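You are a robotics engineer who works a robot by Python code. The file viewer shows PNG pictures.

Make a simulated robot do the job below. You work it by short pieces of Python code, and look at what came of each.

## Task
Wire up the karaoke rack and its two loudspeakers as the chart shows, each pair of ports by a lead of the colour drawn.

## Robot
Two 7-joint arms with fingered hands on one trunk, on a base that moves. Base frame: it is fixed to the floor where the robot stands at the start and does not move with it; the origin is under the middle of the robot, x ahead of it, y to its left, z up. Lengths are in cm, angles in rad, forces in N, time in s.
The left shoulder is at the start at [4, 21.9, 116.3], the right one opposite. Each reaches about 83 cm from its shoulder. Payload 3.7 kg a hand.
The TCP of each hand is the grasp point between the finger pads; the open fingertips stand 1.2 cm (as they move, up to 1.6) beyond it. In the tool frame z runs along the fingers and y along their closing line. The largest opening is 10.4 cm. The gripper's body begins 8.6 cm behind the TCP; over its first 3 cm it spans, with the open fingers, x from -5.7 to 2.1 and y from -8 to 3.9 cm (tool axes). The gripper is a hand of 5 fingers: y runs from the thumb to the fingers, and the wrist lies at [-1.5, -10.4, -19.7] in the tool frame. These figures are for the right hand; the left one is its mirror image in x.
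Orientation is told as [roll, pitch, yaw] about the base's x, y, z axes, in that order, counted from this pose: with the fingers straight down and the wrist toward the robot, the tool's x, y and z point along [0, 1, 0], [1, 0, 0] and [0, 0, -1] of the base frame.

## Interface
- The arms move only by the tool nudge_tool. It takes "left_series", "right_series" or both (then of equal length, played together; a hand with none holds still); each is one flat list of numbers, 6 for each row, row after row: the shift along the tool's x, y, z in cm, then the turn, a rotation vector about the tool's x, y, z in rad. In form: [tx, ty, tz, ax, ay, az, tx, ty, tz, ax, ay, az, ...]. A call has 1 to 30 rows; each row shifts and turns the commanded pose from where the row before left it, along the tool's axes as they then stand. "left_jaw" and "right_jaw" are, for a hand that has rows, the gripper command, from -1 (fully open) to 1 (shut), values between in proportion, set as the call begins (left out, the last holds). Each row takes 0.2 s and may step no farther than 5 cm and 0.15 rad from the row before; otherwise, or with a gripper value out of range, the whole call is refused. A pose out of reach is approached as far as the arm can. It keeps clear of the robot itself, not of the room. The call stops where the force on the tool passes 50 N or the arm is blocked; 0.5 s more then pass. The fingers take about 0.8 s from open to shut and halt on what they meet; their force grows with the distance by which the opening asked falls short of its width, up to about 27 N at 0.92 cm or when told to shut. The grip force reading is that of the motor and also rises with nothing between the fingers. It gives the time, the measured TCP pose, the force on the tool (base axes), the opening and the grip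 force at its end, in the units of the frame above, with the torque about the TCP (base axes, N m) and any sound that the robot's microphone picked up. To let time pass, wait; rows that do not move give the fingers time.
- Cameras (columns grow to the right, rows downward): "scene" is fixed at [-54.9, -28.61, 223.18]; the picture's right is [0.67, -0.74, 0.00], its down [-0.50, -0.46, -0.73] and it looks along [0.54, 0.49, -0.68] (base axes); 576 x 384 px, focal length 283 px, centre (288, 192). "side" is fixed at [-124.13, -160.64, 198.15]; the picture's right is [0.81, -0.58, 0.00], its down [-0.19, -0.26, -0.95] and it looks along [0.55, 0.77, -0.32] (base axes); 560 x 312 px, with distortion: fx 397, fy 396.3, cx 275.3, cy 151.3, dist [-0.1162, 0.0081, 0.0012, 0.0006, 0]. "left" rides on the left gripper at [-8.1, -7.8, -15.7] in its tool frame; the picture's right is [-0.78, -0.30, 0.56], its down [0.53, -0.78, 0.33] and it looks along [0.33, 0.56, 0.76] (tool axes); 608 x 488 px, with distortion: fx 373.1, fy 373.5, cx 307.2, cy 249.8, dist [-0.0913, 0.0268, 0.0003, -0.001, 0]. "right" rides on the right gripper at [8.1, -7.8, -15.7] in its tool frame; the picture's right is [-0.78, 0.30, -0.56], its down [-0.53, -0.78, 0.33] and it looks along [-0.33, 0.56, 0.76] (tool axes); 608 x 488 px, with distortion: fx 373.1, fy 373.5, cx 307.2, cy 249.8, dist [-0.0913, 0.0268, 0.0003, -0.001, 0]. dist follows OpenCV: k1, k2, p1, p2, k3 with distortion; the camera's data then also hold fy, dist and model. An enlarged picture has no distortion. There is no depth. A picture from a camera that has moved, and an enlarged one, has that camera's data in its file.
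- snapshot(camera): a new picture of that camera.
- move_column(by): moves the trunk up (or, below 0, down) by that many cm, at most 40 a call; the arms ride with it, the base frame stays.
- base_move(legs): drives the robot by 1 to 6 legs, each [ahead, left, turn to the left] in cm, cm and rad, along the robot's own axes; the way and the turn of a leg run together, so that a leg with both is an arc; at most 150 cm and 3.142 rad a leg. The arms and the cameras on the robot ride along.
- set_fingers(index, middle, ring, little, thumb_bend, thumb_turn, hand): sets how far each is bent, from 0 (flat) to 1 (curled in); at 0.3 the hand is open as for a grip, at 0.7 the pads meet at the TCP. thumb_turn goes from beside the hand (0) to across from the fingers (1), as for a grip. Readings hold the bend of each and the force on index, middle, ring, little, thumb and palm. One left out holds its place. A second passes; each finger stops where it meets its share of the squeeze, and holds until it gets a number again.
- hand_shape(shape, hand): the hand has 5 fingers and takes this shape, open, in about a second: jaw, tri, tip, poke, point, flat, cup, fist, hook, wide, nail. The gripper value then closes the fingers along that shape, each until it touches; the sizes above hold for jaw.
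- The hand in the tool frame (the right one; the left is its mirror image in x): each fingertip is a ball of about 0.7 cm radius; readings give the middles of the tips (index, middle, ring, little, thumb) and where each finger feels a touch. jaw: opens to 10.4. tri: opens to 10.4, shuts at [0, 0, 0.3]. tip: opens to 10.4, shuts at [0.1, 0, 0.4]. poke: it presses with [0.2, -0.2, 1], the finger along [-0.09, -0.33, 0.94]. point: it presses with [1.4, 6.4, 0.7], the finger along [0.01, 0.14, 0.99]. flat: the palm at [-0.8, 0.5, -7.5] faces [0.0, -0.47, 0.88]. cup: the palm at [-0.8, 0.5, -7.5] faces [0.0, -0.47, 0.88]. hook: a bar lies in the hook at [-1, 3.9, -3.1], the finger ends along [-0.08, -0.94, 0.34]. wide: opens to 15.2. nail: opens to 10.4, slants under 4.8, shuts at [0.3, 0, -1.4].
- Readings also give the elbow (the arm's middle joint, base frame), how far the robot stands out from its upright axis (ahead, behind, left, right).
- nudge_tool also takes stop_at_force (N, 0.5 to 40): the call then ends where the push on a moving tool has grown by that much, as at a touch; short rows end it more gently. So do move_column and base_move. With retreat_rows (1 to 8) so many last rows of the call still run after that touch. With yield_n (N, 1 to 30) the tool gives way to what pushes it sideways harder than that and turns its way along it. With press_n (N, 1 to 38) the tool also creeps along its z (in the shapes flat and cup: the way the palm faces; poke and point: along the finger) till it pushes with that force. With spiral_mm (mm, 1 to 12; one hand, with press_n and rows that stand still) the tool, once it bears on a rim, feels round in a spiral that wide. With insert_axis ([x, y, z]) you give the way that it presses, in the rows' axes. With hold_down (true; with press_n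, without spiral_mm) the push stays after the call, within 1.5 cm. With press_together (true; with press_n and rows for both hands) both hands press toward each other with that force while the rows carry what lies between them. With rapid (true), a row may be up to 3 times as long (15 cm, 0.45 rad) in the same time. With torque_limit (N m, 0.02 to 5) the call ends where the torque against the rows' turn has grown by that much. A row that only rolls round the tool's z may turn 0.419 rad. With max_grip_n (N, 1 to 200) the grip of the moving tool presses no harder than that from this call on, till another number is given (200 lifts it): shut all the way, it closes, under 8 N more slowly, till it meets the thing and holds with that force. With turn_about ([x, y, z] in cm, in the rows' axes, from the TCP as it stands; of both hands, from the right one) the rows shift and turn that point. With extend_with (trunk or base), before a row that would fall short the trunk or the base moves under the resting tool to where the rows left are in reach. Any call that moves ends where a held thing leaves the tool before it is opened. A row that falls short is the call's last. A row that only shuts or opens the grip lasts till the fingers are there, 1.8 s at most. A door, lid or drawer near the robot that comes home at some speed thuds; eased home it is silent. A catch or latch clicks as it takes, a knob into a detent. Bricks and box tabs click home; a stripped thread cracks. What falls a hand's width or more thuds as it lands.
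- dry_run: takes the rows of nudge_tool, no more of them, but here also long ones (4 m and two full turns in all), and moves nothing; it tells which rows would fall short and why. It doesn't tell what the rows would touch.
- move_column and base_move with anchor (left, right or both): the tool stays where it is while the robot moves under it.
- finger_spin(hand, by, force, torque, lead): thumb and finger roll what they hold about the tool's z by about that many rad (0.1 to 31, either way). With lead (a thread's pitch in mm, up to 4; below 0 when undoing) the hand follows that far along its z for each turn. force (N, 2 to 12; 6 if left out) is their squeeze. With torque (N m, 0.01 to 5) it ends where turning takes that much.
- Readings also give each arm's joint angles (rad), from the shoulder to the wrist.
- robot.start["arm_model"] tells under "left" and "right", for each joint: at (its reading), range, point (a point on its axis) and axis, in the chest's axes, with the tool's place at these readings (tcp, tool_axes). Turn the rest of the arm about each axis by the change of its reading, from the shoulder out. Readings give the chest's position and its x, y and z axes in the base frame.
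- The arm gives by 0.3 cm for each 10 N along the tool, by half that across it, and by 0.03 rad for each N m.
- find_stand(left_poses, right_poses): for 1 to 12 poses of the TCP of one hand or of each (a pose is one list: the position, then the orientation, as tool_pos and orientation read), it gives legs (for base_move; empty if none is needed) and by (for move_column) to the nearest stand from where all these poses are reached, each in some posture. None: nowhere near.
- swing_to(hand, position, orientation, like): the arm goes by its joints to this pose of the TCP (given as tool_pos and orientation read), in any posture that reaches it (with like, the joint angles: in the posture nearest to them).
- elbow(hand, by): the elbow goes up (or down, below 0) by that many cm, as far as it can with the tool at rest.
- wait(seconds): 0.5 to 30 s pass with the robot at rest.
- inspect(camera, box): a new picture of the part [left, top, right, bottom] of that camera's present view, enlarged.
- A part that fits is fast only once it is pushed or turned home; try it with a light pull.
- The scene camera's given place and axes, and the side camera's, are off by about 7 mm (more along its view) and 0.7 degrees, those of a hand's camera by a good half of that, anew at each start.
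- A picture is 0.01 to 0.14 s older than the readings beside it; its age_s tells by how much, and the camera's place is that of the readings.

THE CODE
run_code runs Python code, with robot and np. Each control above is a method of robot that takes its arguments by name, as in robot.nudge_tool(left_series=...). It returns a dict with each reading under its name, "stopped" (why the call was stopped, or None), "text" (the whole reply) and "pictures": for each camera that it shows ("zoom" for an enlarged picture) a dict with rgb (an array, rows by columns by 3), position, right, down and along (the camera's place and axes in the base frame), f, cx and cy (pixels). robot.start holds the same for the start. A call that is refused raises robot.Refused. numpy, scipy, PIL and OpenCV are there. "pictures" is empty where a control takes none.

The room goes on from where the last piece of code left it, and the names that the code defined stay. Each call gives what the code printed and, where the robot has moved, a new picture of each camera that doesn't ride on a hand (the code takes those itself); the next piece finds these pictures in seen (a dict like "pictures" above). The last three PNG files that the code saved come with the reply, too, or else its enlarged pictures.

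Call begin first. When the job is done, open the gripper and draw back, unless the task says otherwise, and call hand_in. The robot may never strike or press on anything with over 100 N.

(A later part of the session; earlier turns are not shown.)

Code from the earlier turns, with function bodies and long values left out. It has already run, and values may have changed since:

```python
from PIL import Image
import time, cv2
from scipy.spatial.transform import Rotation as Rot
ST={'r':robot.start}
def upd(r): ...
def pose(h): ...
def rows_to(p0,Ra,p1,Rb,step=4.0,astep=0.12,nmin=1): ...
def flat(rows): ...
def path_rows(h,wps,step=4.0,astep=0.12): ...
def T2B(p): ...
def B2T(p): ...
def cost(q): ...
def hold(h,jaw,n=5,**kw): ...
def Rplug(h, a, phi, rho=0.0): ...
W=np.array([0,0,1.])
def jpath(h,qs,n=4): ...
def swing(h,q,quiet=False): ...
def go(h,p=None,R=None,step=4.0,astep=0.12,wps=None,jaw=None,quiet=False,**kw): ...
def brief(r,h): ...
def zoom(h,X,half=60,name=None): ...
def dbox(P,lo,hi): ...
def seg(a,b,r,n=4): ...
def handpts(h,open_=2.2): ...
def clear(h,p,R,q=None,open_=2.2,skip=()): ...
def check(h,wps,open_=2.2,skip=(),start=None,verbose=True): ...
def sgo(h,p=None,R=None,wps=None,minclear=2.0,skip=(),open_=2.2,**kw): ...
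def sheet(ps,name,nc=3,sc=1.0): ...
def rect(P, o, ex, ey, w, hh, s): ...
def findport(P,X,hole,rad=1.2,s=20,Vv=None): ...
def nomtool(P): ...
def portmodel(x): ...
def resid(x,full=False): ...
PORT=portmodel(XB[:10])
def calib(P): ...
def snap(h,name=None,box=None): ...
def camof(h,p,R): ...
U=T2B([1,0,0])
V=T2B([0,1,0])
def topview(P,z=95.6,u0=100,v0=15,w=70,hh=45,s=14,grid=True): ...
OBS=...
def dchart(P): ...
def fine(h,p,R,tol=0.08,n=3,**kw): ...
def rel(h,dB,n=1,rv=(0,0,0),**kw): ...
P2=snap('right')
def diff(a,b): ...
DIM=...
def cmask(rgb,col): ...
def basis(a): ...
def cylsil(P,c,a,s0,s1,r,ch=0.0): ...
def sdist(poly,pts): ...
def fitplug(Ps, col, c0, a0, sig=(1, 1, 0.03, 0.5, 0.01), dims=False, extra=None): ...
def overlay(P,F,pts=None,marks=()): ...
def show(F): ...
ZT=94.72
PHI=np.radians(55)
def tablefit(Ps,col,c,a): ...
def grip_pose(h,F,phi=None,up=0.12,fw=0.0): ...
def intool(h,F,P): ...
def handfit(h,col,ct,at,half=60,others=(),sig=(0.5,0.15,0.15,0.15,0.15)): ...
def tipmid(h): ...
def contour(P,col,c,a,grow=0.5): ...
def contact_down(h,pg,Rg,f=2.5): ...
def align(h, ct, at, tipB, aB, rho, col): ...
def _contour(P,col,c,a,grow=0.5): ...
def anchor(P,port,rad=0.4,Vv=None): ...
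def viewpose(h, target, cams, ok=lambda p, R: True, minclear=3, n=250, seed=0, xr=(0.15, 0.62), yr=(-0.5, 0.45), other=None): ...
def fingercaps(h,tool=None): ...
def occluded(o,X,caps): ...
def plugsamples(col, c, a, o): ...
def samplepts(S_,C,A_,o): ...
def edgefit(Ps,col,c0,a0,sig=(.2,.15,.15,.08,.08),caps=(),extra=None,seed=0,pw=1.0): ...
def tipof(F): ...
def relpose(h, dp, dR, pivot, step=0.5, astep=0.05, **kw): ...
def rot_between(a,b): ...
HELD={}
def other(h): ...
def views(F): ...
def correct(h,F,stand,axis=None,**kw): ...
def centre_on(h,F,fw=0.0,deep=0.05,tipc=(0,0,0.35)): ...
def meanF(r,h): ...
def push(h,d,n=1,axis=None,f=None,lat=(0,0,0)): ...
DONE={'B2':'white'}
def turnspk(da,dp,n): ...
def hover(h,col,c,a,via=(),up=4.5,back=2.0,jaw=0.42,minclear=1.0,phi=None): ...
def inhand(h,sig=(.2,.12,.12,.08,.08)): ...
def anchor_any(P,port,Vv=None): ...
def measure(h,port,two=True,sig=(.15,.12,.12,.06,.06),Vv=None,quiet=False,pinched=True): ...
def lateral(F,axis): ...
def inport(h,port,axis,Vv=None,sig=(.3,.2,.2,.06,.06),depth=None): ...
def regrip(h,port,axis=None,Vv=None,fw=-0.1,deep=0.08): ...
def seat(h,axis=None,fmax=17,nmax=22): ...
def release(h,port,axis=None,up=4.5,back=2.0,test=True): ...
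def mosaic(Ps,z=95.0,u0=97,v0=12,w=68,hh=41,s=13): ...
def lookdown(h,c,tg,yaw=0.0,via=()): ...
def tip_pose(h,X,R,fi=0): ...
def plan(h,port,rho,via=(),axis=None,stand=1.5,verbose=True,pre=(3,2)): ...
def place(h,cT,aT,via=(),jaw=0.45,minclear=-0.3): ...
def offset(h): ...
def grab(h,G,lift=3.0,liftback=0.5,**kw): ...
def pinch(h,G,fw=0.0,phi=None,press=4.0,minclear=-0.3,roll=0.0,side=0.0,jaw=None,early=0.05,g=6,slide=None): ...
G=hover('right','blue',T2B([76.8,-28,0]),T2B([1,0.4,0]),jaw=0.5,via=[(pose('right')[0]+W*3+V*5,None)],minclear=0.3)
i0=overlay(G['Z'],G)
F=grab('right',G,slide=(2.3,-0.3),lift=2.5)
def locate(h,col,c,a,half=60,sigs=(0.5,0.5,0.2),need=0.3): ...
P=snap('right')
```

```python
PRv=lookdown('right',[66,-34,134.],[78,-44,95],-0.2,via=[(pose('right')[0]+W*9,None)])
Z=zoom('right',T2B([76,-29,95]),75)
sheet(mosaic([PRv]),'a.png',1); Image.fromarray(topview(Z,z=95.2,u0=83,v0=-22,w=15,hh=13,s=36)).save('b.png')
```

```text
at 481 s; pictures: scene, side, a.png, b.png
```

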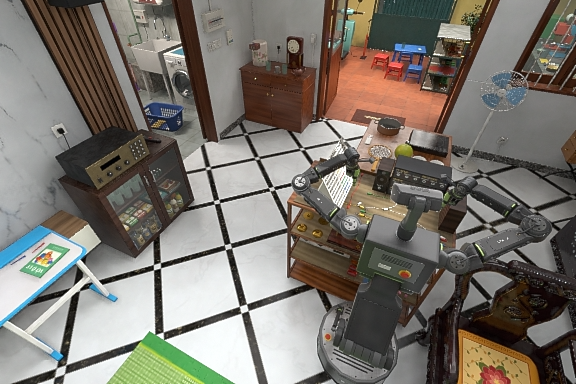

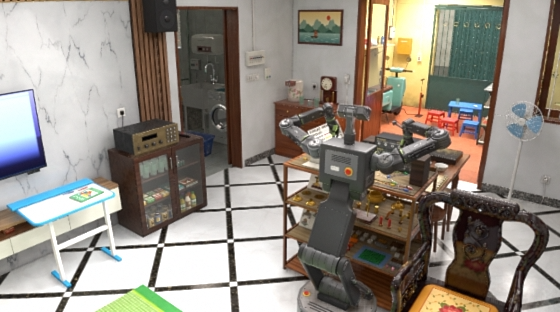

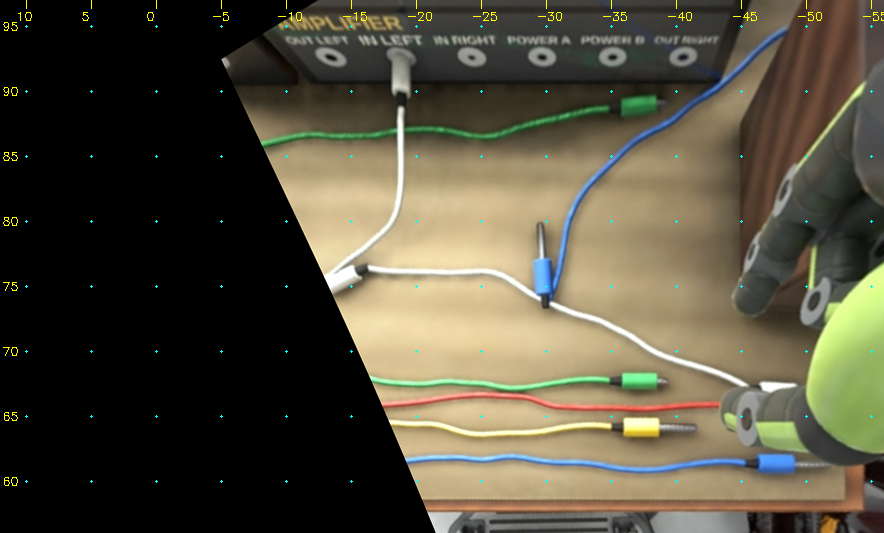

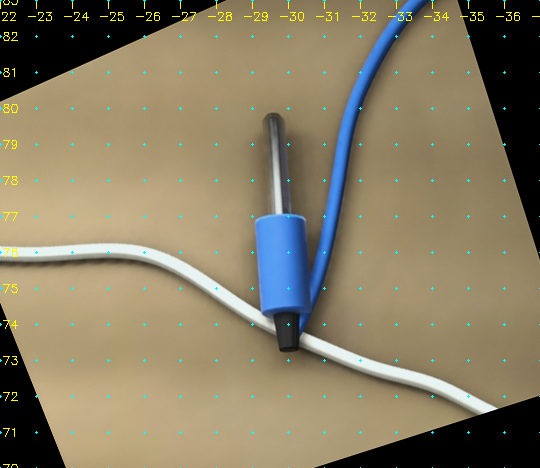

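```python
OBS['spkR']=([72.7,-53.3,ZT],[88.3,-44.6,112.6]); OBS.pop('spkR2')
def hook(h,pts,yaw,phi=75,rho=20,via=(),minclear=0.2,jaw=0.45,look=True):
    s=1 if h=='right' else -1; a=T2B([np.cos(np.radians(yaw)),np.sin(np.radians(yaw)),0]); Rh=Rplug(h,a,np.radians(phi),np.radians(s*rho))
    r=hold(h,jaw,n=3,max_grip_n=200); upd(robot.wait(seconds=0.5))
    H=[tip_pose(h,T2B([u,v,ZT+0.6]),Rh) for u,v in pts]
    c=check(h,list(via)+[(H[0]+W*9,Rh),(H[0],Rh)]+[(x,Rh) for x in H[1:]]+[(H[-1]+W*5,Rh)],skip=('tips',))
    if c['clear'][0]<minclear or c['err']>0.5: raise RuntimeError('unsafe')
    sgo(h,wps=list(via)+[(H[0]+W*9,Rh),(H[0]+W*2,Rh)],minclear=minclear,quiet=True); fine(h,H[0]+W*2,Rh,tol=0.1)
    rows=path_rows(h,[(H[0]-W*0.3,Rh)],0.3); r=upd(robot.nudge_tool(**{h+'_series':flat(rows)},stop_at_force=2.5)); print('  hook dz %.2f'%(r[h+'_tool_pos'][2]-H[0][2]),r[h+'_finger forces'])
    r=rel(h,W*0.1)
    for x0,x1 in zip(H[:-1],H[1:]):
        r=rel(h,x1-x0,int(np.linalg.norm(x1-x0)/0.7)+1,stop_at_force=6)
        if r['stopped']: brief(r,h); break
    r=rel(h,W*5,4); upd(robot.wait(seconds=0.5)); return snap(h)
P=hook('right',[(79.7,-30.8),(79.0,-36.5)],0)
PRv=lookdown('right',[66,-34,134.],[78,-44,95],-0.2,via=[(pose('right')[0]+W*12,None)])
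Z=zoom('right',T2B([77,-33,95]),75); Image.fromarray(topview(Z,z=95.2,u0=85,v0=-25,w=16,hh=14,s=34)).save('b.png')
```

```text
check right clear (0.8, 'table', 'hand', 2) margin 0.43 err 0.00 q [ 1.8   0.44 -1.88  1.59 -1.69  1.55 -0.29]
  hook dz -0.23 [1.6, 0.0, 0.0, 0.1, 0.1, 0.0]
at 500 s; pictures: scene, side, b.png
```

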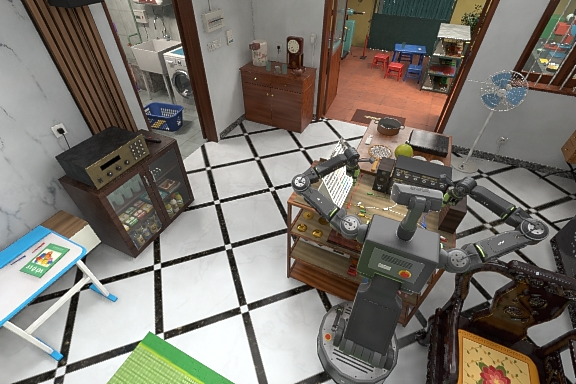

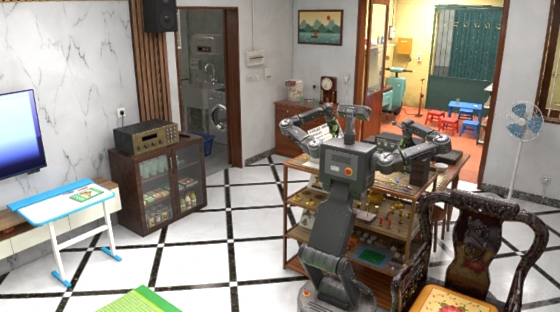

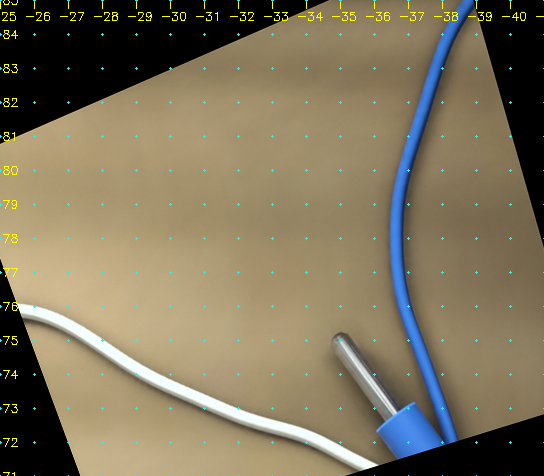

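```python
def handmask(P):
    m=np.zeros(P['rgb'].shape[:2],np.uint8); poly=np.array([[255,330],[290,265],[340,215],[400,170],[470,170],[608,260],[608,488],[440,488],[430,425],[330,425],[255,400]])
    if P['h']=='left': poly=np.c_[614-poly[:,0],poly[:,1]+8]
    cv2.fillPoly(m,[poly.astype(np.int32)],1); return m
def mosaic1(Ps,z=95.05,u0=96,v0=13,w=69,hh=40,s=15):
    out=None
    for P in Ps:
        rgb=np.maximum(np.asarray(P['rgb']),1).copy(); rgb[handmask(P)>0]=0
        im=topview(dict(P,rgb=rgb),z=z,u0=u0,v0=v0,w=w,hh=hh,s=s,grid=False); ok=cv2.erode((im.sum(2)>0).astype(np.uint8),np.ones((5,5),np.uint8))>0
        if out is None: out=np.where(ok[...,None],im,0).astype(np.uint8); have=ok
        else: k=ok&~have; out[k]=im[k]; have|=ok
    for v in np.arange(np.ceil((v0-w)/5)*5,v0+.01,5):
        x=int(round((v0-v)*s)); cv2.putText(out,'%d'%v,(x-12,12),0,0.4,(255,255,0),1)
        for u in np.arange(np.ceil((u0-hh)/5)*5,u0+.01,5): cv2.circle(out,(x,int(round((u0-u)*s))),1,(0,255,255),-1)
    for u in np.arange(np.ceil((u0-hh)/5)*5,u0+.01,5): cv2.putText(out,'%d'%u,(2,int(round((u0-u)*s))+4),0,0.4,(255,255,0),1)
    return out
def overview(name='a.png',viaR=(),viaL=()):
    Pl=lookdown('left',[64,-1,135.],[76,10,95],0.1,via=viaL)
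    Pr=lookdown('right',[63,-41,135.],[73,-55,95],-0.2,via=viaR)
    Image.fromarray(mosaic1([Pr,Pl])).save(name); return Pl,Pr
Pl,Pr=overview()
```

```text
at 503 s; pictures: scene, side, a.png
```

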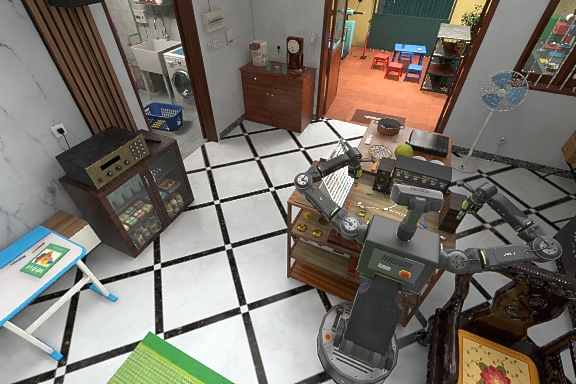

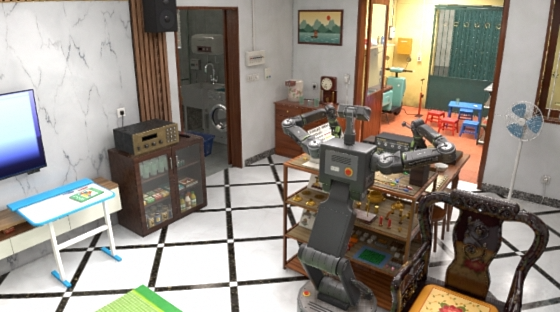

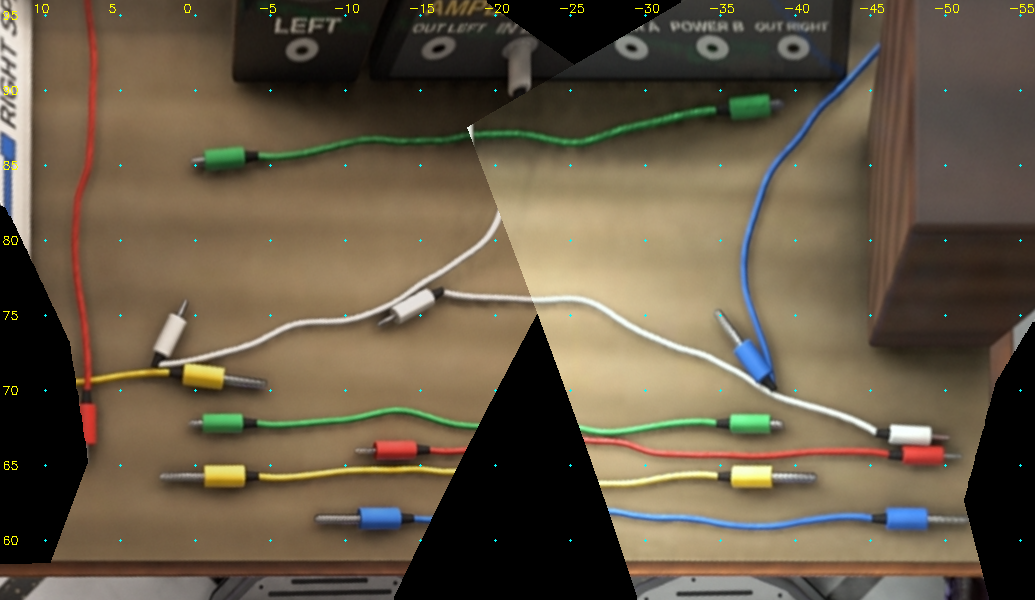

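```python
P=hook('right',[(77.5,-22.5),(71.3,-22.5)],85,via=[(T2B([70,-28,116]),None)])
G=hover('right','blue',T2B([72,-37.1,0]),T2B([0.8,0.6,0]),jaw=0.6,back=0.0,via=[(pose('right')[0]+W*4,None)],minclear=0.5)
P2=snap('right'); sheet([overlay(G['Z'],G),topview(P2,z=95.1,u0=84,v0=-20,w=24,hh=20,s=24)],'a.png',2); Image.fromarray(mosaic1([P,snap('left')],s=10)).save('b.png')
```

```text
check right clear (0.7, 'table', 'hand', 2) margin 0.41 err 0.00 q [ 1.66  0.47 -1.66  1.85 -1.81  1.27 -1.48]
  hook dz -0.22 [2.2, 0.1, 0.0, 0.0, 0.1, 0.0]
blue c [ 72.83 -36.89  95.42] yaw 11.6 pitch -0.7 r 0.700 L 2.600 [(0.24, 73)]
Traceback (most recent call last):
  File "code97", line 3, in <module>
    G=hover('right','blue',T2B([72,-37.1,0]),T2B([0.8,0.6,0]),jaw=0.6,back=0.0,via=[(pose('right')[0]+W*4,None)],minclear=0.5)
  File "code72", line 14, in hover
    return locate(h,col,F['c'],a)
  File "code93", line 12, in locate
    Image.fromarray(overlay(Z,G)).save('bad.png'); raise RuntimeError('poor fit')
                                                   ^^^^^^^^^^^^^^^^^^^^^^^^^^^^^^
RuntimeError: poor fit
at 521 s; pictures: scene, side, bad.png
```

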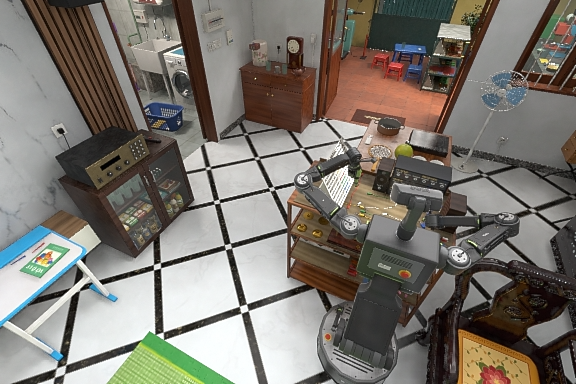

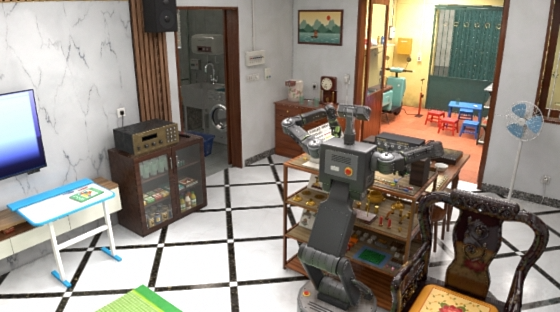

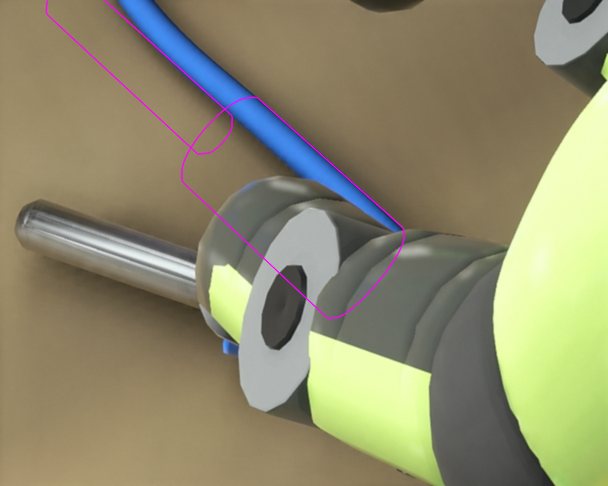

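```python
def hover(h,col,c,a,via=(),up=4.0,back=1.5,jaw=0.42,minclear=0.8,phi=None,high=4,**kw):
    F=dict(c=np.r_[np.asarray(c,float)[:2],ZT+DIM[col]['r']],a=np.asarray(a,float)); pg,Rg,a=grip_pose(h,F,phi); ph=pg+W*up-a*back-Rg[:,1]*0.45*up
    sgo(h,wps=list(via)+([(ph+W*high,Rg)] if high else [])+[(ph,Rg)],minclear=minclear,jaw=jaw,max_grip_n=200,quiet=True); upd(robot.wait(seconds=0.5))
    return locate(h,col,F['c'],a,half=60 if DIM[col]['pl']<2 else 66,**kw)
G=hover('right','blue',T2B([72,-37.1,0]),T2B([0.8,0.6,0]),jaw=0.5,high=0)
P2=snap('right'); sheet([overlay(G['Z'],G),topview(P2,z=95.1,u0=84,v0=-20,w=24,hh=20,s=24)],'a.png',2)
```

```text
blue c [ 71.08 -36.55  95.37] yaw 36.7 pitch 2.3 r 0.700 L 2.600 [(0.38, 107)]
at 522 s; pictures: scene, side, a.png
```

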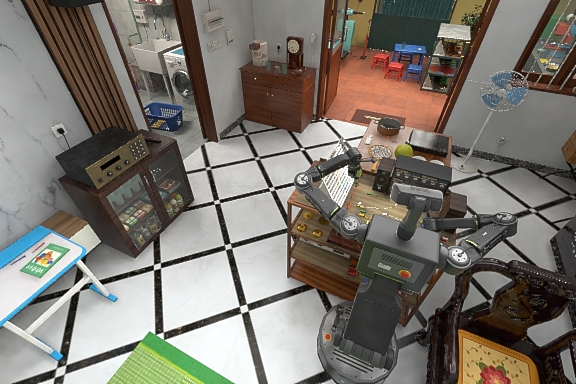

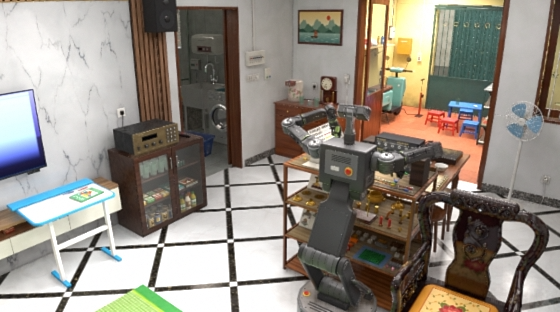

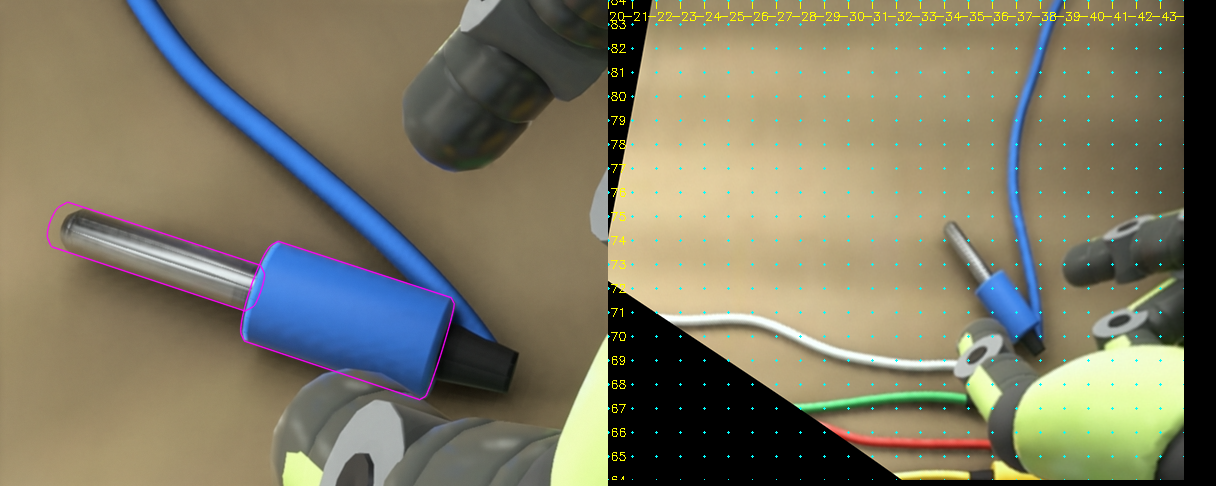

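```python
a=pinch('right',G,fw=3.3,jaw=0.72,early=0.3,g=6,press=3)
def towpose(u,v,yaw,dz=0.25):
    a=T2B([np.cos(np.radians(yaw)),np.sin(np.radians(yaw)),0]); R=Rplug('right',a,PHI); return T2B([u,v,ZT+0.7+dz])-0.35*R[:,2],R
sgo('right',wps=[towpose(75.8,-30.5,58),towpose(76.3,-26.5,82),towpose(75.6,-22.5,98)],minclear=-0.3,skip=('tips',),step=0.8,astep=0.05,open_=1.2)
r=rel('right',-W*0.2); r=hold('right',0.45,n=3); r=rel('right',W*3.5,3)
G=hover('right','blue',T2B([75.9,-25.8,0]),T2B([-0.1,1,0]),high=0,need=0)
P2=snap('right'); sheet([overlay(G['Z'],G),topview(P2,z=95.1,u0=86,v0=-16,w=24,hh=20,s=24)],'a.png',2)
```

```text
down: dz -0.17 F [-0.2  0.5  2.6] T(tool) [ 0.1  -0.    0.01] [0.0, 0.0, 0.0, 0.1, 3.6, 0.0] [None, None, None, None, [-0.54, -1.73, 1.03]]
  closed [3.0, 0.0, 0.1, 0.1, 3.0, 0.1] 0.31
right t=530.2 stop: stopped in row 6 (right hand): the held thing left the tool; the commanded pose is now the measured one uvz [ 74.63 -32.85  95.6 ] F(uvz) [ 0.15  0.16 -0.8 ] w 0.0 gf 4.0 q [ 1.71  0.59 -2.15  2.14 -2.64  1.33 -0.27]
   | stopped in row 6 (right hand): the held thing left the tool; the commanded pose is now the measured one
Traceback (most recent call last):
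  File "code99", line 5, in <module>
    sgo('right',wps=[towpose(75.8,-30.5,58),towpose(76.3,-26.5,82),towpose(75.6,-22.5,98)],minclear=-0.3,skip=('tips',),step=0.8,astep=0.05,open_=1.2)
    ~~~^^^^^^^^^^^^^^^^^^^^^^^^^^^^^^^^^^^^^^^^^^^^^^^^^^^^^^^^^^^^^^^^^^^^^^^^^^^^^^^^^^^^^^^^^^^^^^^^^^^^^^^^^^^^^^^^^^^^^^^^^^^^^^^^^^^^^^^^^^^^^^^
  File "code32", line 52, in sgo
    if r['stopped'] or r['short']: raise RuntimeError('stopped')
                                   ^^^^^^^^^^^^^^^^^^^^^^^^^^^^^
RuntimeError: stopped
at 530 s; pictures: scene, side, 721_zoom.png
```

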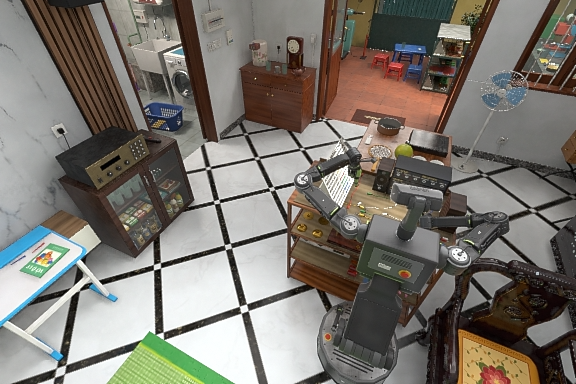

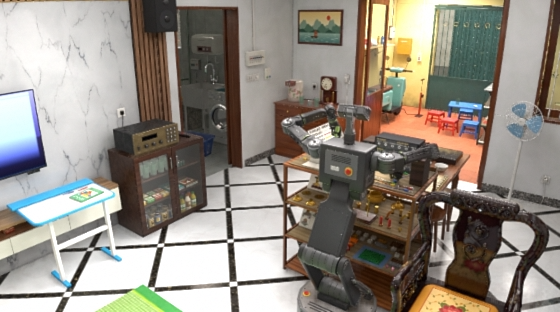

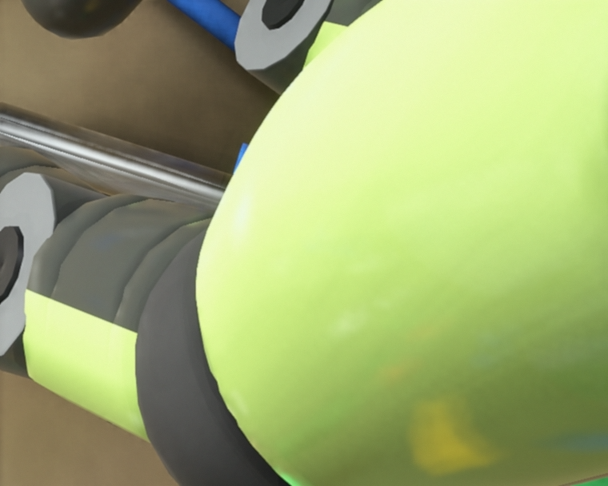

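```python
r=hold('right',0.45,n=3,max_grip_n=200); r=rel('right',W*3.0,3)
G=hover('right','blue',T2B([71.8,-35.3,0]),T2B([0.7,0.7,0]),high=0,need=0,back=2.5,sigs=(0.8,0.8,0.25))
P2=snap('right'); sheet([overlay(G['Z'],G),topview(P2,z=95.1,u0=84,v0=-20,w=24,hh=20,s=24)],'a.png',2); zoom('side',G['c'],24,'b.png')
```

```text
blue c [ 70.93 -36.18  95.37] yaw 35.8 pitch -1.5 r 0.700 L 2.600 [(0.38, 117)]
at 534 s; pictures: scene, side, a.png, b.png
```

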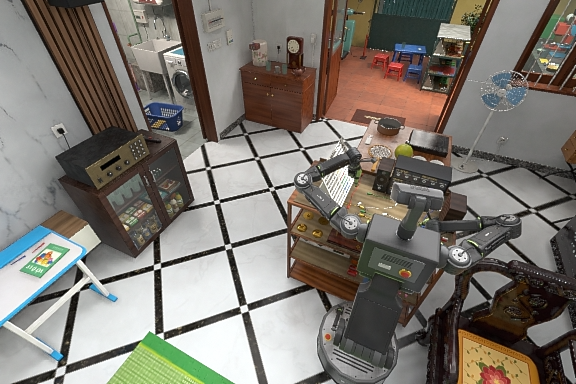

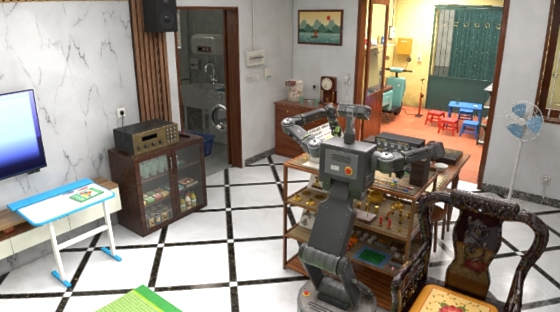

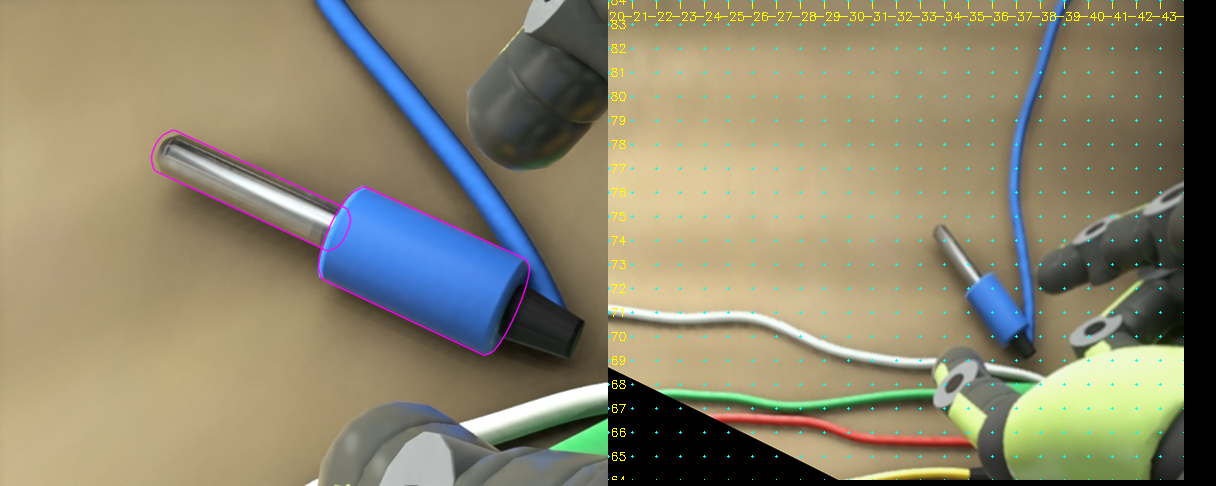

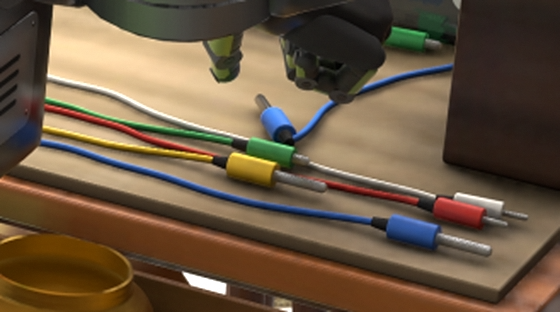

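```python
P=hook('right',[(72.3,-38.7),(74.8,-33.3),(77.3,-29.6)],20,jaw=0.1,rho=22,via=[(pose('right')[0]+W*4,None)])
sgo('right',pose('right')[0]+W*4-V*3-U*3,None,quiet=True); upd(robot.wait(seconds=0.5)); P=snap('right')
sheet([topview(P,z=95.1,u0=88,v0=-16,w=24,hh=22,s=24),P],'a.png',2)
```

```text
check right clear (1.0, 'table', 'hand', 2) margin 0.08 err 0.00 q [ 1.77  0.37 -1.82  1.66 -1.74  1.48 -0.47]
  hook dz -0.13 [0.4, 0.0, 0.0, 0.0, 0.0, 0.0]
at 553 s; pictures: scene, side, a.png
```

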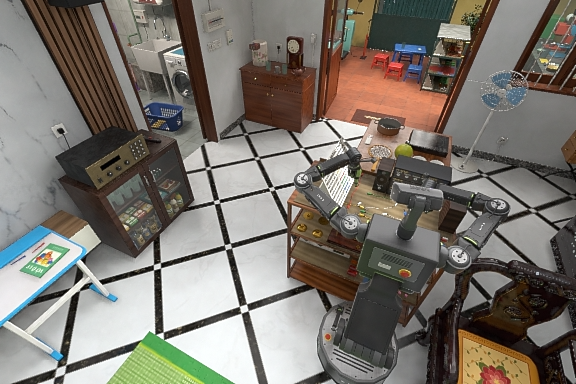

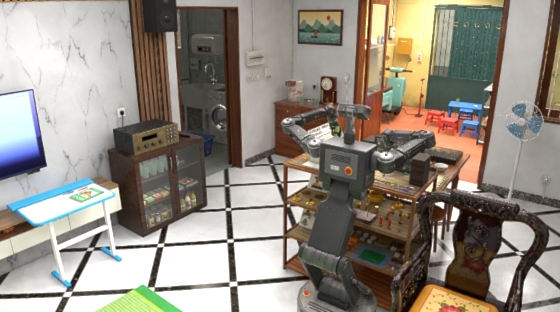

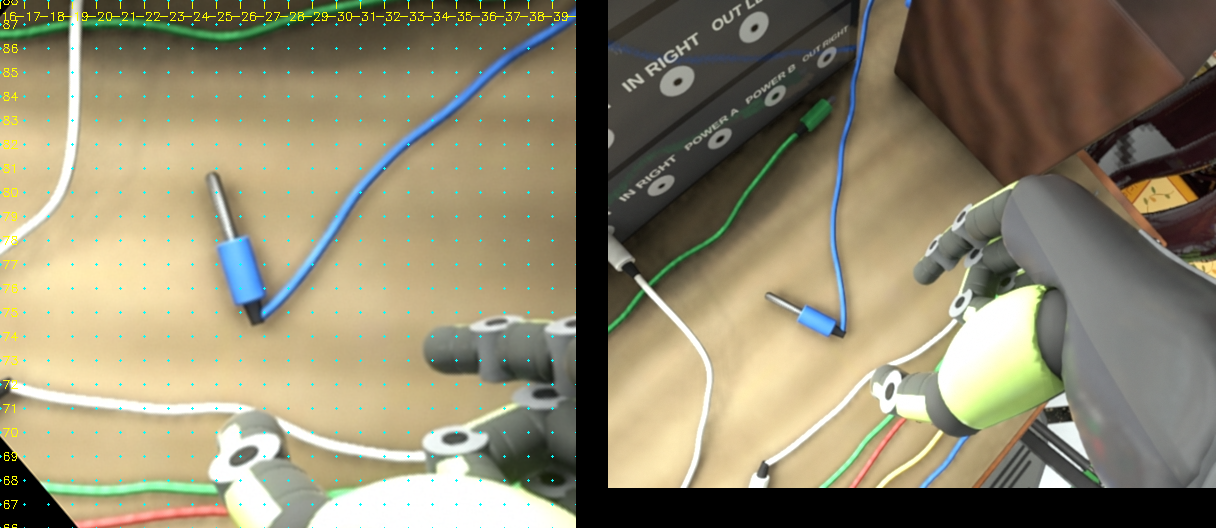

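```python
G=hover('right','blue',T2B([76.7,-26.1,0]),T2B([1,0.3,0]),jaw=0.5,high=0); i0=overlay(G['Z'],G)
F=grab('right',G,slide=(1.3,0),side=-0.25,fw=0.15,lift=2.5); sheet([i0,overlay(F['Z'],F)],'a.png',2,0.8)
for rho in (-14,-7,0):
    wps,c=plan('right','B6',rho,via=[(T2B([79,-34,100]),Rplug('right',U+V*0.1,PHI,-0.05))],pre=(1.5,1))
```

```text
blue c [ 76.74 -26.01  95.38] yaw 17.2 pitch -0.6 r 0.700 L 2.600 [(0.38, 117)]
blue c [ 76.65 -26.05  95.35] yaw 17.1 pitch -0.9 r 0.700 L 2.600 [(0.45, 113)]
  down: dz -0.04 F [0.4 0.5 2.5] T(tool) [ 0.08 -0.02  0.06] [0.0, 0.0, 0.1, 0.0, 3.2, 0.0] [None, None, None, None, [-0.47, -2.14, 1.23]]
  closed [5.3, 0.0, 0.0, 0.1, 6.7, 0.0] 1.04
  held 2.2 2.2 ct [-0.18  0.11  0.44] at [ 0.81 -0.14  0.57] [(0.4, 100)] tips [0.09, 1.23, 0.42] [0.17, -1.32, 0.28]
  offset down/ahead 0.26 -0.22
check right clear (0.4, 'rack', 'cam', 49) margin 0.22 err 0.00 q [ 1.64  0.05 -2.17  1.07 -2.09  1.72 -0.19]
check right clear (0.4, 'rack', 'cam', 49) margin 0.28 err 0.00 q [ 1.66  0.12 -2.13  1.14 -2.06  1.66 -0.16]
check right clear (0.4, 'rack', 'cam', 49) margin 0.34 err 0.00 q [ 1.68  0.19 -2.07  1.2  -2.03  1.6  -0.13]
at 567 s; pictures: scene, side, a.png
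```

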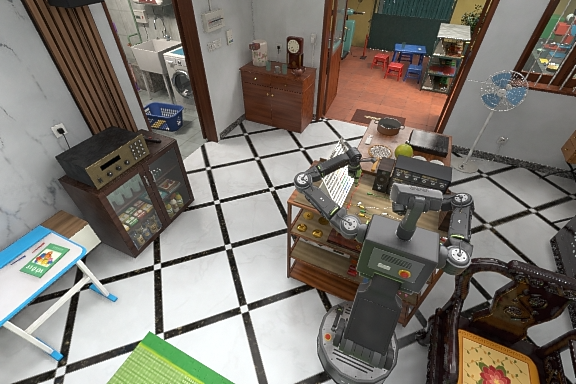

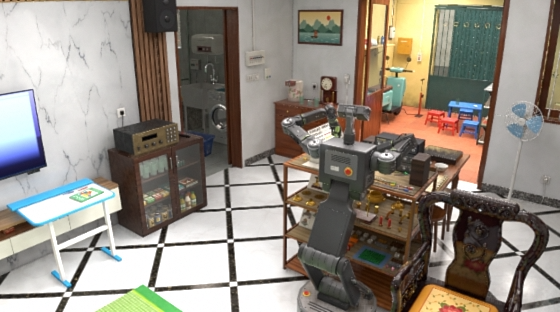

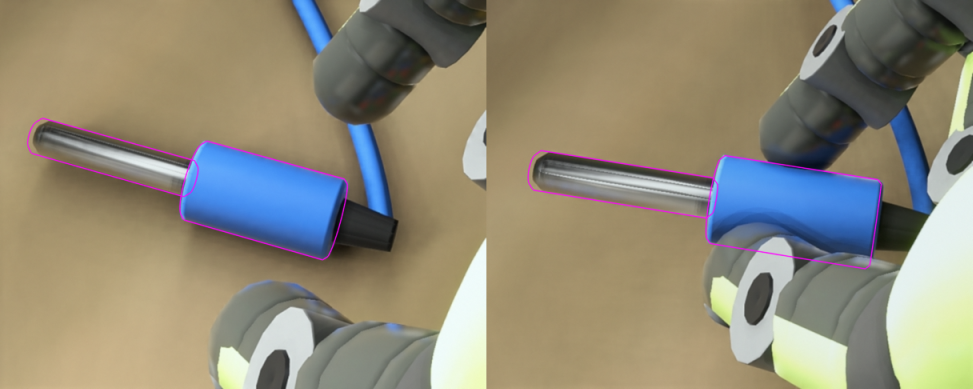

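```python
r=hold('right',1,n=3,max_grip_n=10); print(r['right_finger forces']); F=inhand('right')
def second(h,port,cams,n=250,**kw):
    o=viewpose(other(h),PORT[port]-U*2,cams,n=n,minclear=3.5,**kw)
    for x in o[:6]:
        c=check(other(h),[(x[1],x[2])],verbose=False)
        if c['clear'][0]>2.5 and c['err']<0.3 and c['margin']>0.12:
            r=go(other(h),x[1],x[2],quiet=True); upd(robot.wait(seconds=0.5)); print('  second cam',B2T(camof(other(h),*pose(other(h)))[0])); return True
    print('  no second view',len(o)); return False
wps,c=plan('right','B6',-5,via=[(T2B([77,-35.5,100]),Rplug('right',U+V*0.1,PHI,-0.05))],pre=(1.5,1))
sgo('right',wps=wps,minclear=0.3,open_=1.3,step=1.2,astep=0.06,skip=('tips',)); r=upd(robot.wait(seconds=0.5)); F=inhand('right',sig=(.2,.12,.12,.15,.15))
second('right','B6',[[64,-8,116],[70,-6,118]])
F=measure('right','B6'); sheet(views(F)+[snap('left')],'a.png',3,0.7)
```

```text
[3.9, 0.0, 0.1, 0.0, 3.7, 0.0]
  held 3.9 3.7 ct [-0.19  0.08  0.51] at [ 0.83 -0.08  0.55] [(0.44, 87)] tips [0.0, 1.13, 0.48] [0.25, -1.24, 0.29]
check right clear (0.6, 'rack', 'cam', 49) margin 0.32 err 0.00 q [ 1.68  0.17 -2.1   1.2  -2.07  1.62 -0.19]
right t=572.2 stop: None uvz [ 84.63 -39.81  98.53] F(uvz) [-0.27 -0.86 -0.3 ] w 1.08 gf 4.0 q [ 1.74  0.24 -2.12  1.46 -2.05  1.69 -0.04]
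  held 3.8 3.8 ct [-0.2   0.06  0.46] at [ 0.79 -0.04  0.61] [(0.4, 85)] tips [0.0, 1.13, 0.48] [0.25, -1.24, 0.29]
  second cam [ 69.39  -6.13 119.44]
  tip-port [-1.69  0.45  0.02] yaw 1.2 pitch -2.1 [(0.33, 101), (0.34, 38)] ['B6', 'B6'] ct [-0.13 -0.05  0.19] at [ 0.81 -0.1   0.58]
at 575 s; pictures: scene, side, a.png
```

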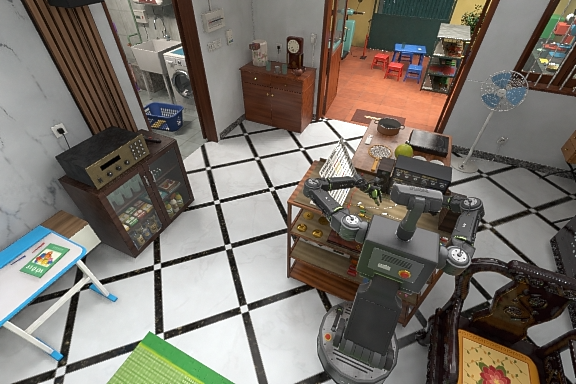

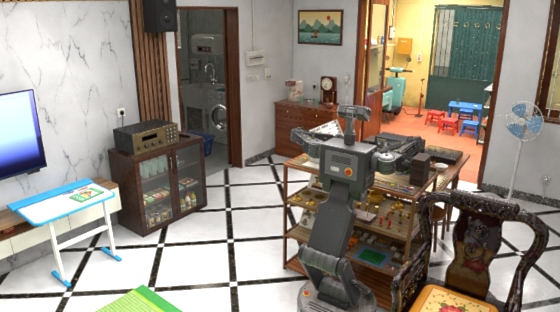

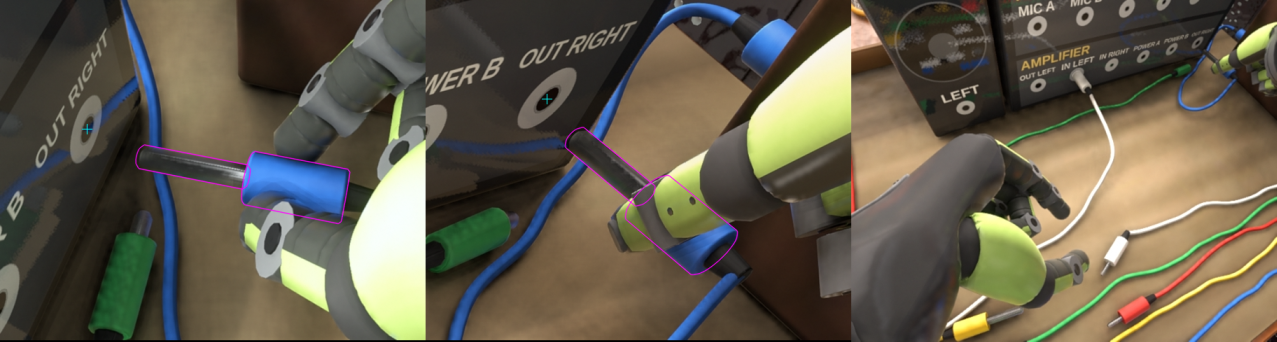

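```python
def start(h,F,axis=None,two=True,fstop=1.3,maxd=None):
    axis=U if axis is None else axis; port=F['port']; col=HELD[h][0]; maxd=maxd or min(1.3,DIM[col]['pl']-0.2)
    r=correct(h,F,0.4,axis=axis); F=measure(h,port,two=two)
    for k in range(2):
        e=lateral(F,axis); ang=np.linalg.norm(F['a']-axis)
        if np.linalg.norm(e)<0.13 and ang<0.05: break
        r=correct(h,F,0.35,axis=axis); F=measure(h,port,two=two)
    if min(x[0] if x else 0 for x in F['inl'][:1])<0.25: raise RuntimeError('poor fit')
    F0=F; d0=(tipof(F)-PORT[port])@axis; F_0=meanF(ST['r'],h)
    r=push(h,-d0-0.12,axis=axis,lat=lateral(F,axis)); d=-0.12
    while d<maxd:
        st=0.2 if DIM[col]['pl']<2 else 0.3
        r=push(h,st,axis=axis,f=2.5); d+=st
        if -meanF(r,h)@axis>fstop or r[h+'_finger forces'][0]<1: break
    F=measure(h,port,two=two,sig=(.3,.12,.12,.08,.08)); F['depth']=float((tipof(F)-PORT[port])@axis); F['prev']=F0
    return F
F=start('right',F); sheet(views(F['prev'])+views(F),'a.png',4,0.55)
```

```text
tip-port [-0.33 -0.05  0.13] yaw -0.8 pitch 2.4 [(0.32, 105)] ['B6'] ct [-0.09 -0.08  0.23] at [ 0.83 -0.08  0.55]
  tip-port [-0.41 -0.05 -0.08] yaw -1.6 pitch -2.4 [(0.32, 105), (0.29, 42)] ['B6', 'B6'] ct [-0.08 -0.1   0.18] at [ 0.81 -0.06  0.59]
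  tip-port [-0.34 -0.19 -0.08] yaw -0.7 pitch 0.0 [(0.35, 94)] ['B6'] ct [-0.12 -0.03  0.29] at [ 0.81 -0.05  0.59]
  push 0.22  uvz [ 85.99 -39.86  98.4 ] F [ 0.2  0.2 -0.4] T [-0.01  0.01  0.01] fing 3.9 4.1  
  push 0.30  uvz [ 86.28 -40.    98.29] F [-0.1  0.1 -0.3] T [ 0.01 -0.01 -0.01] fing 3.8 3.9  
  push 0.30  uvz [ 86.68 -39.98  98.46] F [ 0.1 -0.3  0.1] T [-0.03 -0.02  0.01] fing 3.7 3.9  
  push 0.30  uvz [ 86.93 -40.05  98.32] F [ 0.2  0.2 -0.1] T [-0.    0.05 -0.02] fing 3.8 3.9  
  push 0.30  uvz [ 87.14 -39.93  98.42] F [-0.6 -0.5 -0.2] T [-0.01  0.    0.  ] fing 3.9 3.8  
  push 0.30  uvz [ 87.59 -40.1   98.48] F [-2.6 -0.2  0. ] T [-0.    0.03  0.01] fing 7.5 7.1  
  tip-port [ 1.22 -0.25 -0.15] yaw -0.7 pitch -0.7 [(0.31, 91), (0.24, 50)] [None, 'B6'] ct [-0.24  0.09  0.35] at [ 0.8  -0.05  0.6 ]
at 586 s; pictures: scene, side, a.png
```

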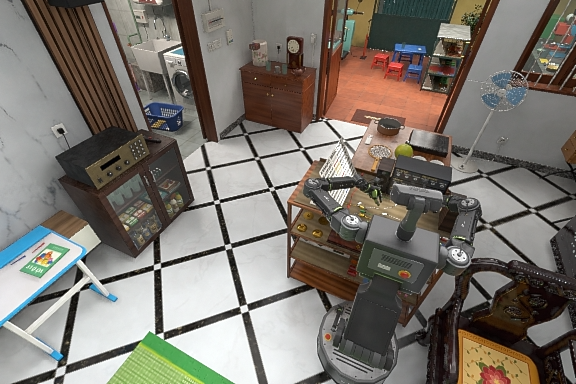

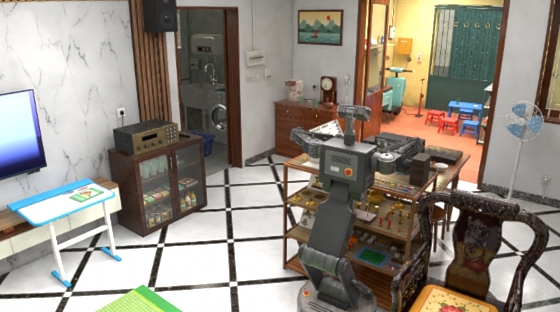

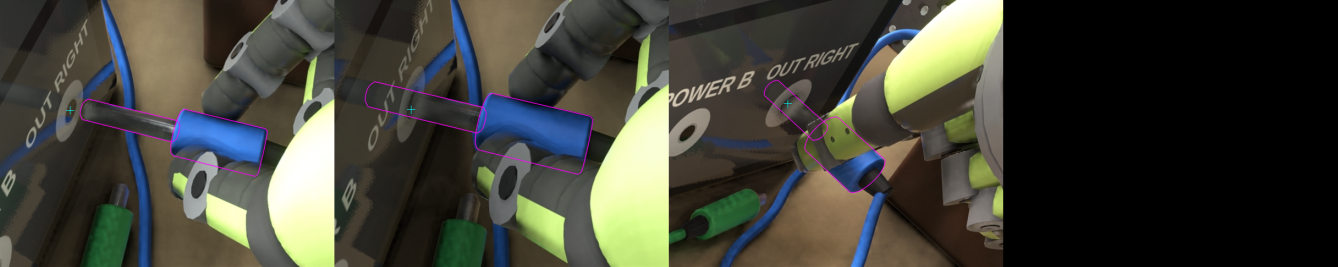

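```python
def inport(h,port,axis,Vv=None,sig=(.3,.2,.2,.06,.06)):
    col,ct,at=HELD[h]; p,R=pose(h); c=p+R@ct; a=R@at
    Z=anchor_any(zoom(h,(c-a*1.5+PORT[port])/2,max(60,(np.linalg.norm(c-PORT[port])+5)*10)),port,Vv=Vv); p,R=Z['tool']
    ex=lambda C,A_: np.sqrt((np.linalg.norm(np.cross(PORT[port]-C,A_),axis=1)/(0.03 if Z['anch'] else 0.07))**2+(np.linalg.norm(A_-axis,axis=1)/0.06)**2)
    c0=p+R@ct; a0=R@at; s=(PORT[port]-c0)@a0; c0=PORT[port]-a0*s
    F=edgefit([Z],col,c0,a0,sig=sig,caps=fingercaps(h,(p,R)),extra=ex); F['Ps']=[Z]; F['port']=port
    HELD[h]=(col,R.T@(F['c']-p),R.T@F['a']); F['depth']=float((tipof(F)-PORT[port])@axis); a=B2T(F['a'])
    print('  depth %.2f of %.2f'%(F['depth'],DIM[col]['pl']),'yaw %.1f pitch %.1f'%(np.degrees(np.arctan2(a[1],a[0])),np.degrees(np.arcsin(a[2]))),F['inl'],Z['anch'],'ct',HELD[h][1]); return F
def regrip(h,port,axis=None,Vv=None,fw=-0.15,deep=0.1,phi=51):
    axis=U if axis is None else axis
    r=hold(h,0.57 if DIM[HELD[h][0]]['r']<0.65 else 0.54,n=3); upd(robot.wait(seconds=0.5))
    F=inport(h,port,axis,Vv); s=-1 if h=='left' else 1
    if F['depth']<0.2 or F['inl'][0][0]<0.22: Image.fromarray(views(F)[0]).save('bad.png'); raise RuntimeError('not in port')
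    col,ct,at=HELD[h]; p,R=pose(h); ax_t=R.T@axis; want=np.array([s*np.sin(np.radians(phi)),0,np.cos(np.radians(phi))])
    dR=rot_between(want,ax_t)   # in tool axes
    dn=np.array([-s*want[2],0,abs(want[0])]); cnew=np.array([0.06*s,0,0.35])-want*fw-dn*deep
    R1=R@dR; p1=p+R@ct-R1@cnew
    r=upd(robot.nudge_tool(**{h+'_series':flat(rows_to(p,R,p1,R1,0.4,0.05))})); upd(robot.wait(seconds=0.5)); HELD[h]=(col,cnew,dR.T@at)
    F=inport(h,port,axis,Vv); e=HELD[h][1]-cnew
    if np.linalg.norm(e)>0.17: r=rel(h,pose(h)[1]@e); HELD[h]=(col,cnew,HELD[h][2])
    r=hold(h,1,n=3,max_grip_n=5); r=hold(h,1,n=3,max_grip_n=18); r=upd(robot.wait(seconds=0.5))
    print('  regrip',r[h+'_finger forces'][0],r[h+'_finger forces'][4],r[h+'_fingertips'][0],r[h+'_fingertips'][4],B2T(meanF(r,h)))
    return F
def finish(h,port,axis=None,tries=2,fmax=17,**kw):
    axis=U if axis is None else axis; ims=[]
    for k in range(tries):
        F=regrip(h,port,axis,np.cross(W,axis)); r=seat(h,axis,fmax=fmax,nmax=14)
        if r['snd']: F=release(h,port,axis,**kw); return F
        if r[h+'_finger forces'][0]>1.5: r=rel(h,-axis*min(0.6,-meanF(r,h)@axis/25)); upd(robot.wait(seconds=0.5))
        HELD[h]=(HELD[h][0],HELD[h][1],HELD[h][2])
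    print('NO SNAP'); return inport(h,port,axis,np.cross(W,axis),sig=(.6,.2,.2,.06,.06))
F=finish('right','B6',up=5,back=1.5); sheet(views(F)+[zoom('left',PORT['B6'],58)],'a.png',2,0.7); print(DONE)
```

```text
depth 1.11 of 3.00 yaw -0.4 pitch 0.1 [(0.36, 117)] None ct [-0.27  0.04  0.23]
  depth 1.23 of 3.00 yaw 1.5 pitch 3.7 [(0.38, 117)] B6 ct [0.23 0.09 0.47]
  regrip 18.5 17.7 [0.08, 0.95, 0.53] [-0.02, -1.24, 0.33] [-0.75 -1.1   0.23]
  push 0.35  uvz [ 87.2  -40.17  98.04] F [-4.9 -1.7  0.5] T [-0.    0.02 -0.07] fing 18.8 18.0  
  push 0.35  uvz [ 87.65 -40.07  98.15] F [-3.1 -1.1  0.5] T [ 0.03  0.02 -0.07] fing 18.8 18.2  
  push 0.35  uvz [ 87.73 -40.12  98.08] F [-7.3 -1.2  1. ] T [ 0.02  0.04 -0.05] fing 19.2 18.7  
  push 0.25  uvz [ 87.95 -40.07  98.17] F [-10.6  -0.9   0.9] T [-0.03  0.04 -0.04] fing 18.8 18.8  
  push 0.25  uvz [ 88.23 -40.1   98.11] F [-8.9 -0.6  1.3] T [-0.01  0.03 -0.05] fing 18.5 18.9  
  push 0.25  uvz [ 88.4  -40.23  98.1 ] F [-8.3 -0.9  0.7] T [ 0.    0.   -0.01] fing 18.5 18.1  
  push 0.25  uvz [ 88.8  -40.03  98.2 ] F [-8.3 -0.1  1.3] T [-0.04  0.    0.01] fing 18.4 18.3  
  push 0.25  uvz [ 88.88 -40.04  98.1 ] F [-8.7 -1.   0.8] T [-0.03  0.06 -0.02] fing 18.6 18.1 ['heard: snap'] 
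  pull test 3.2 N 16.8
  depth 3.18 of 3.00 yaw 0.7 pitch 1.5 [(0.35, 99)] None ct [ 0.51 -0.11  0.61]
{'B2': 'white', 'SR': 'blue', 'B6': 'blue'}
at 607 s; pictures: scene, side, a.png
```

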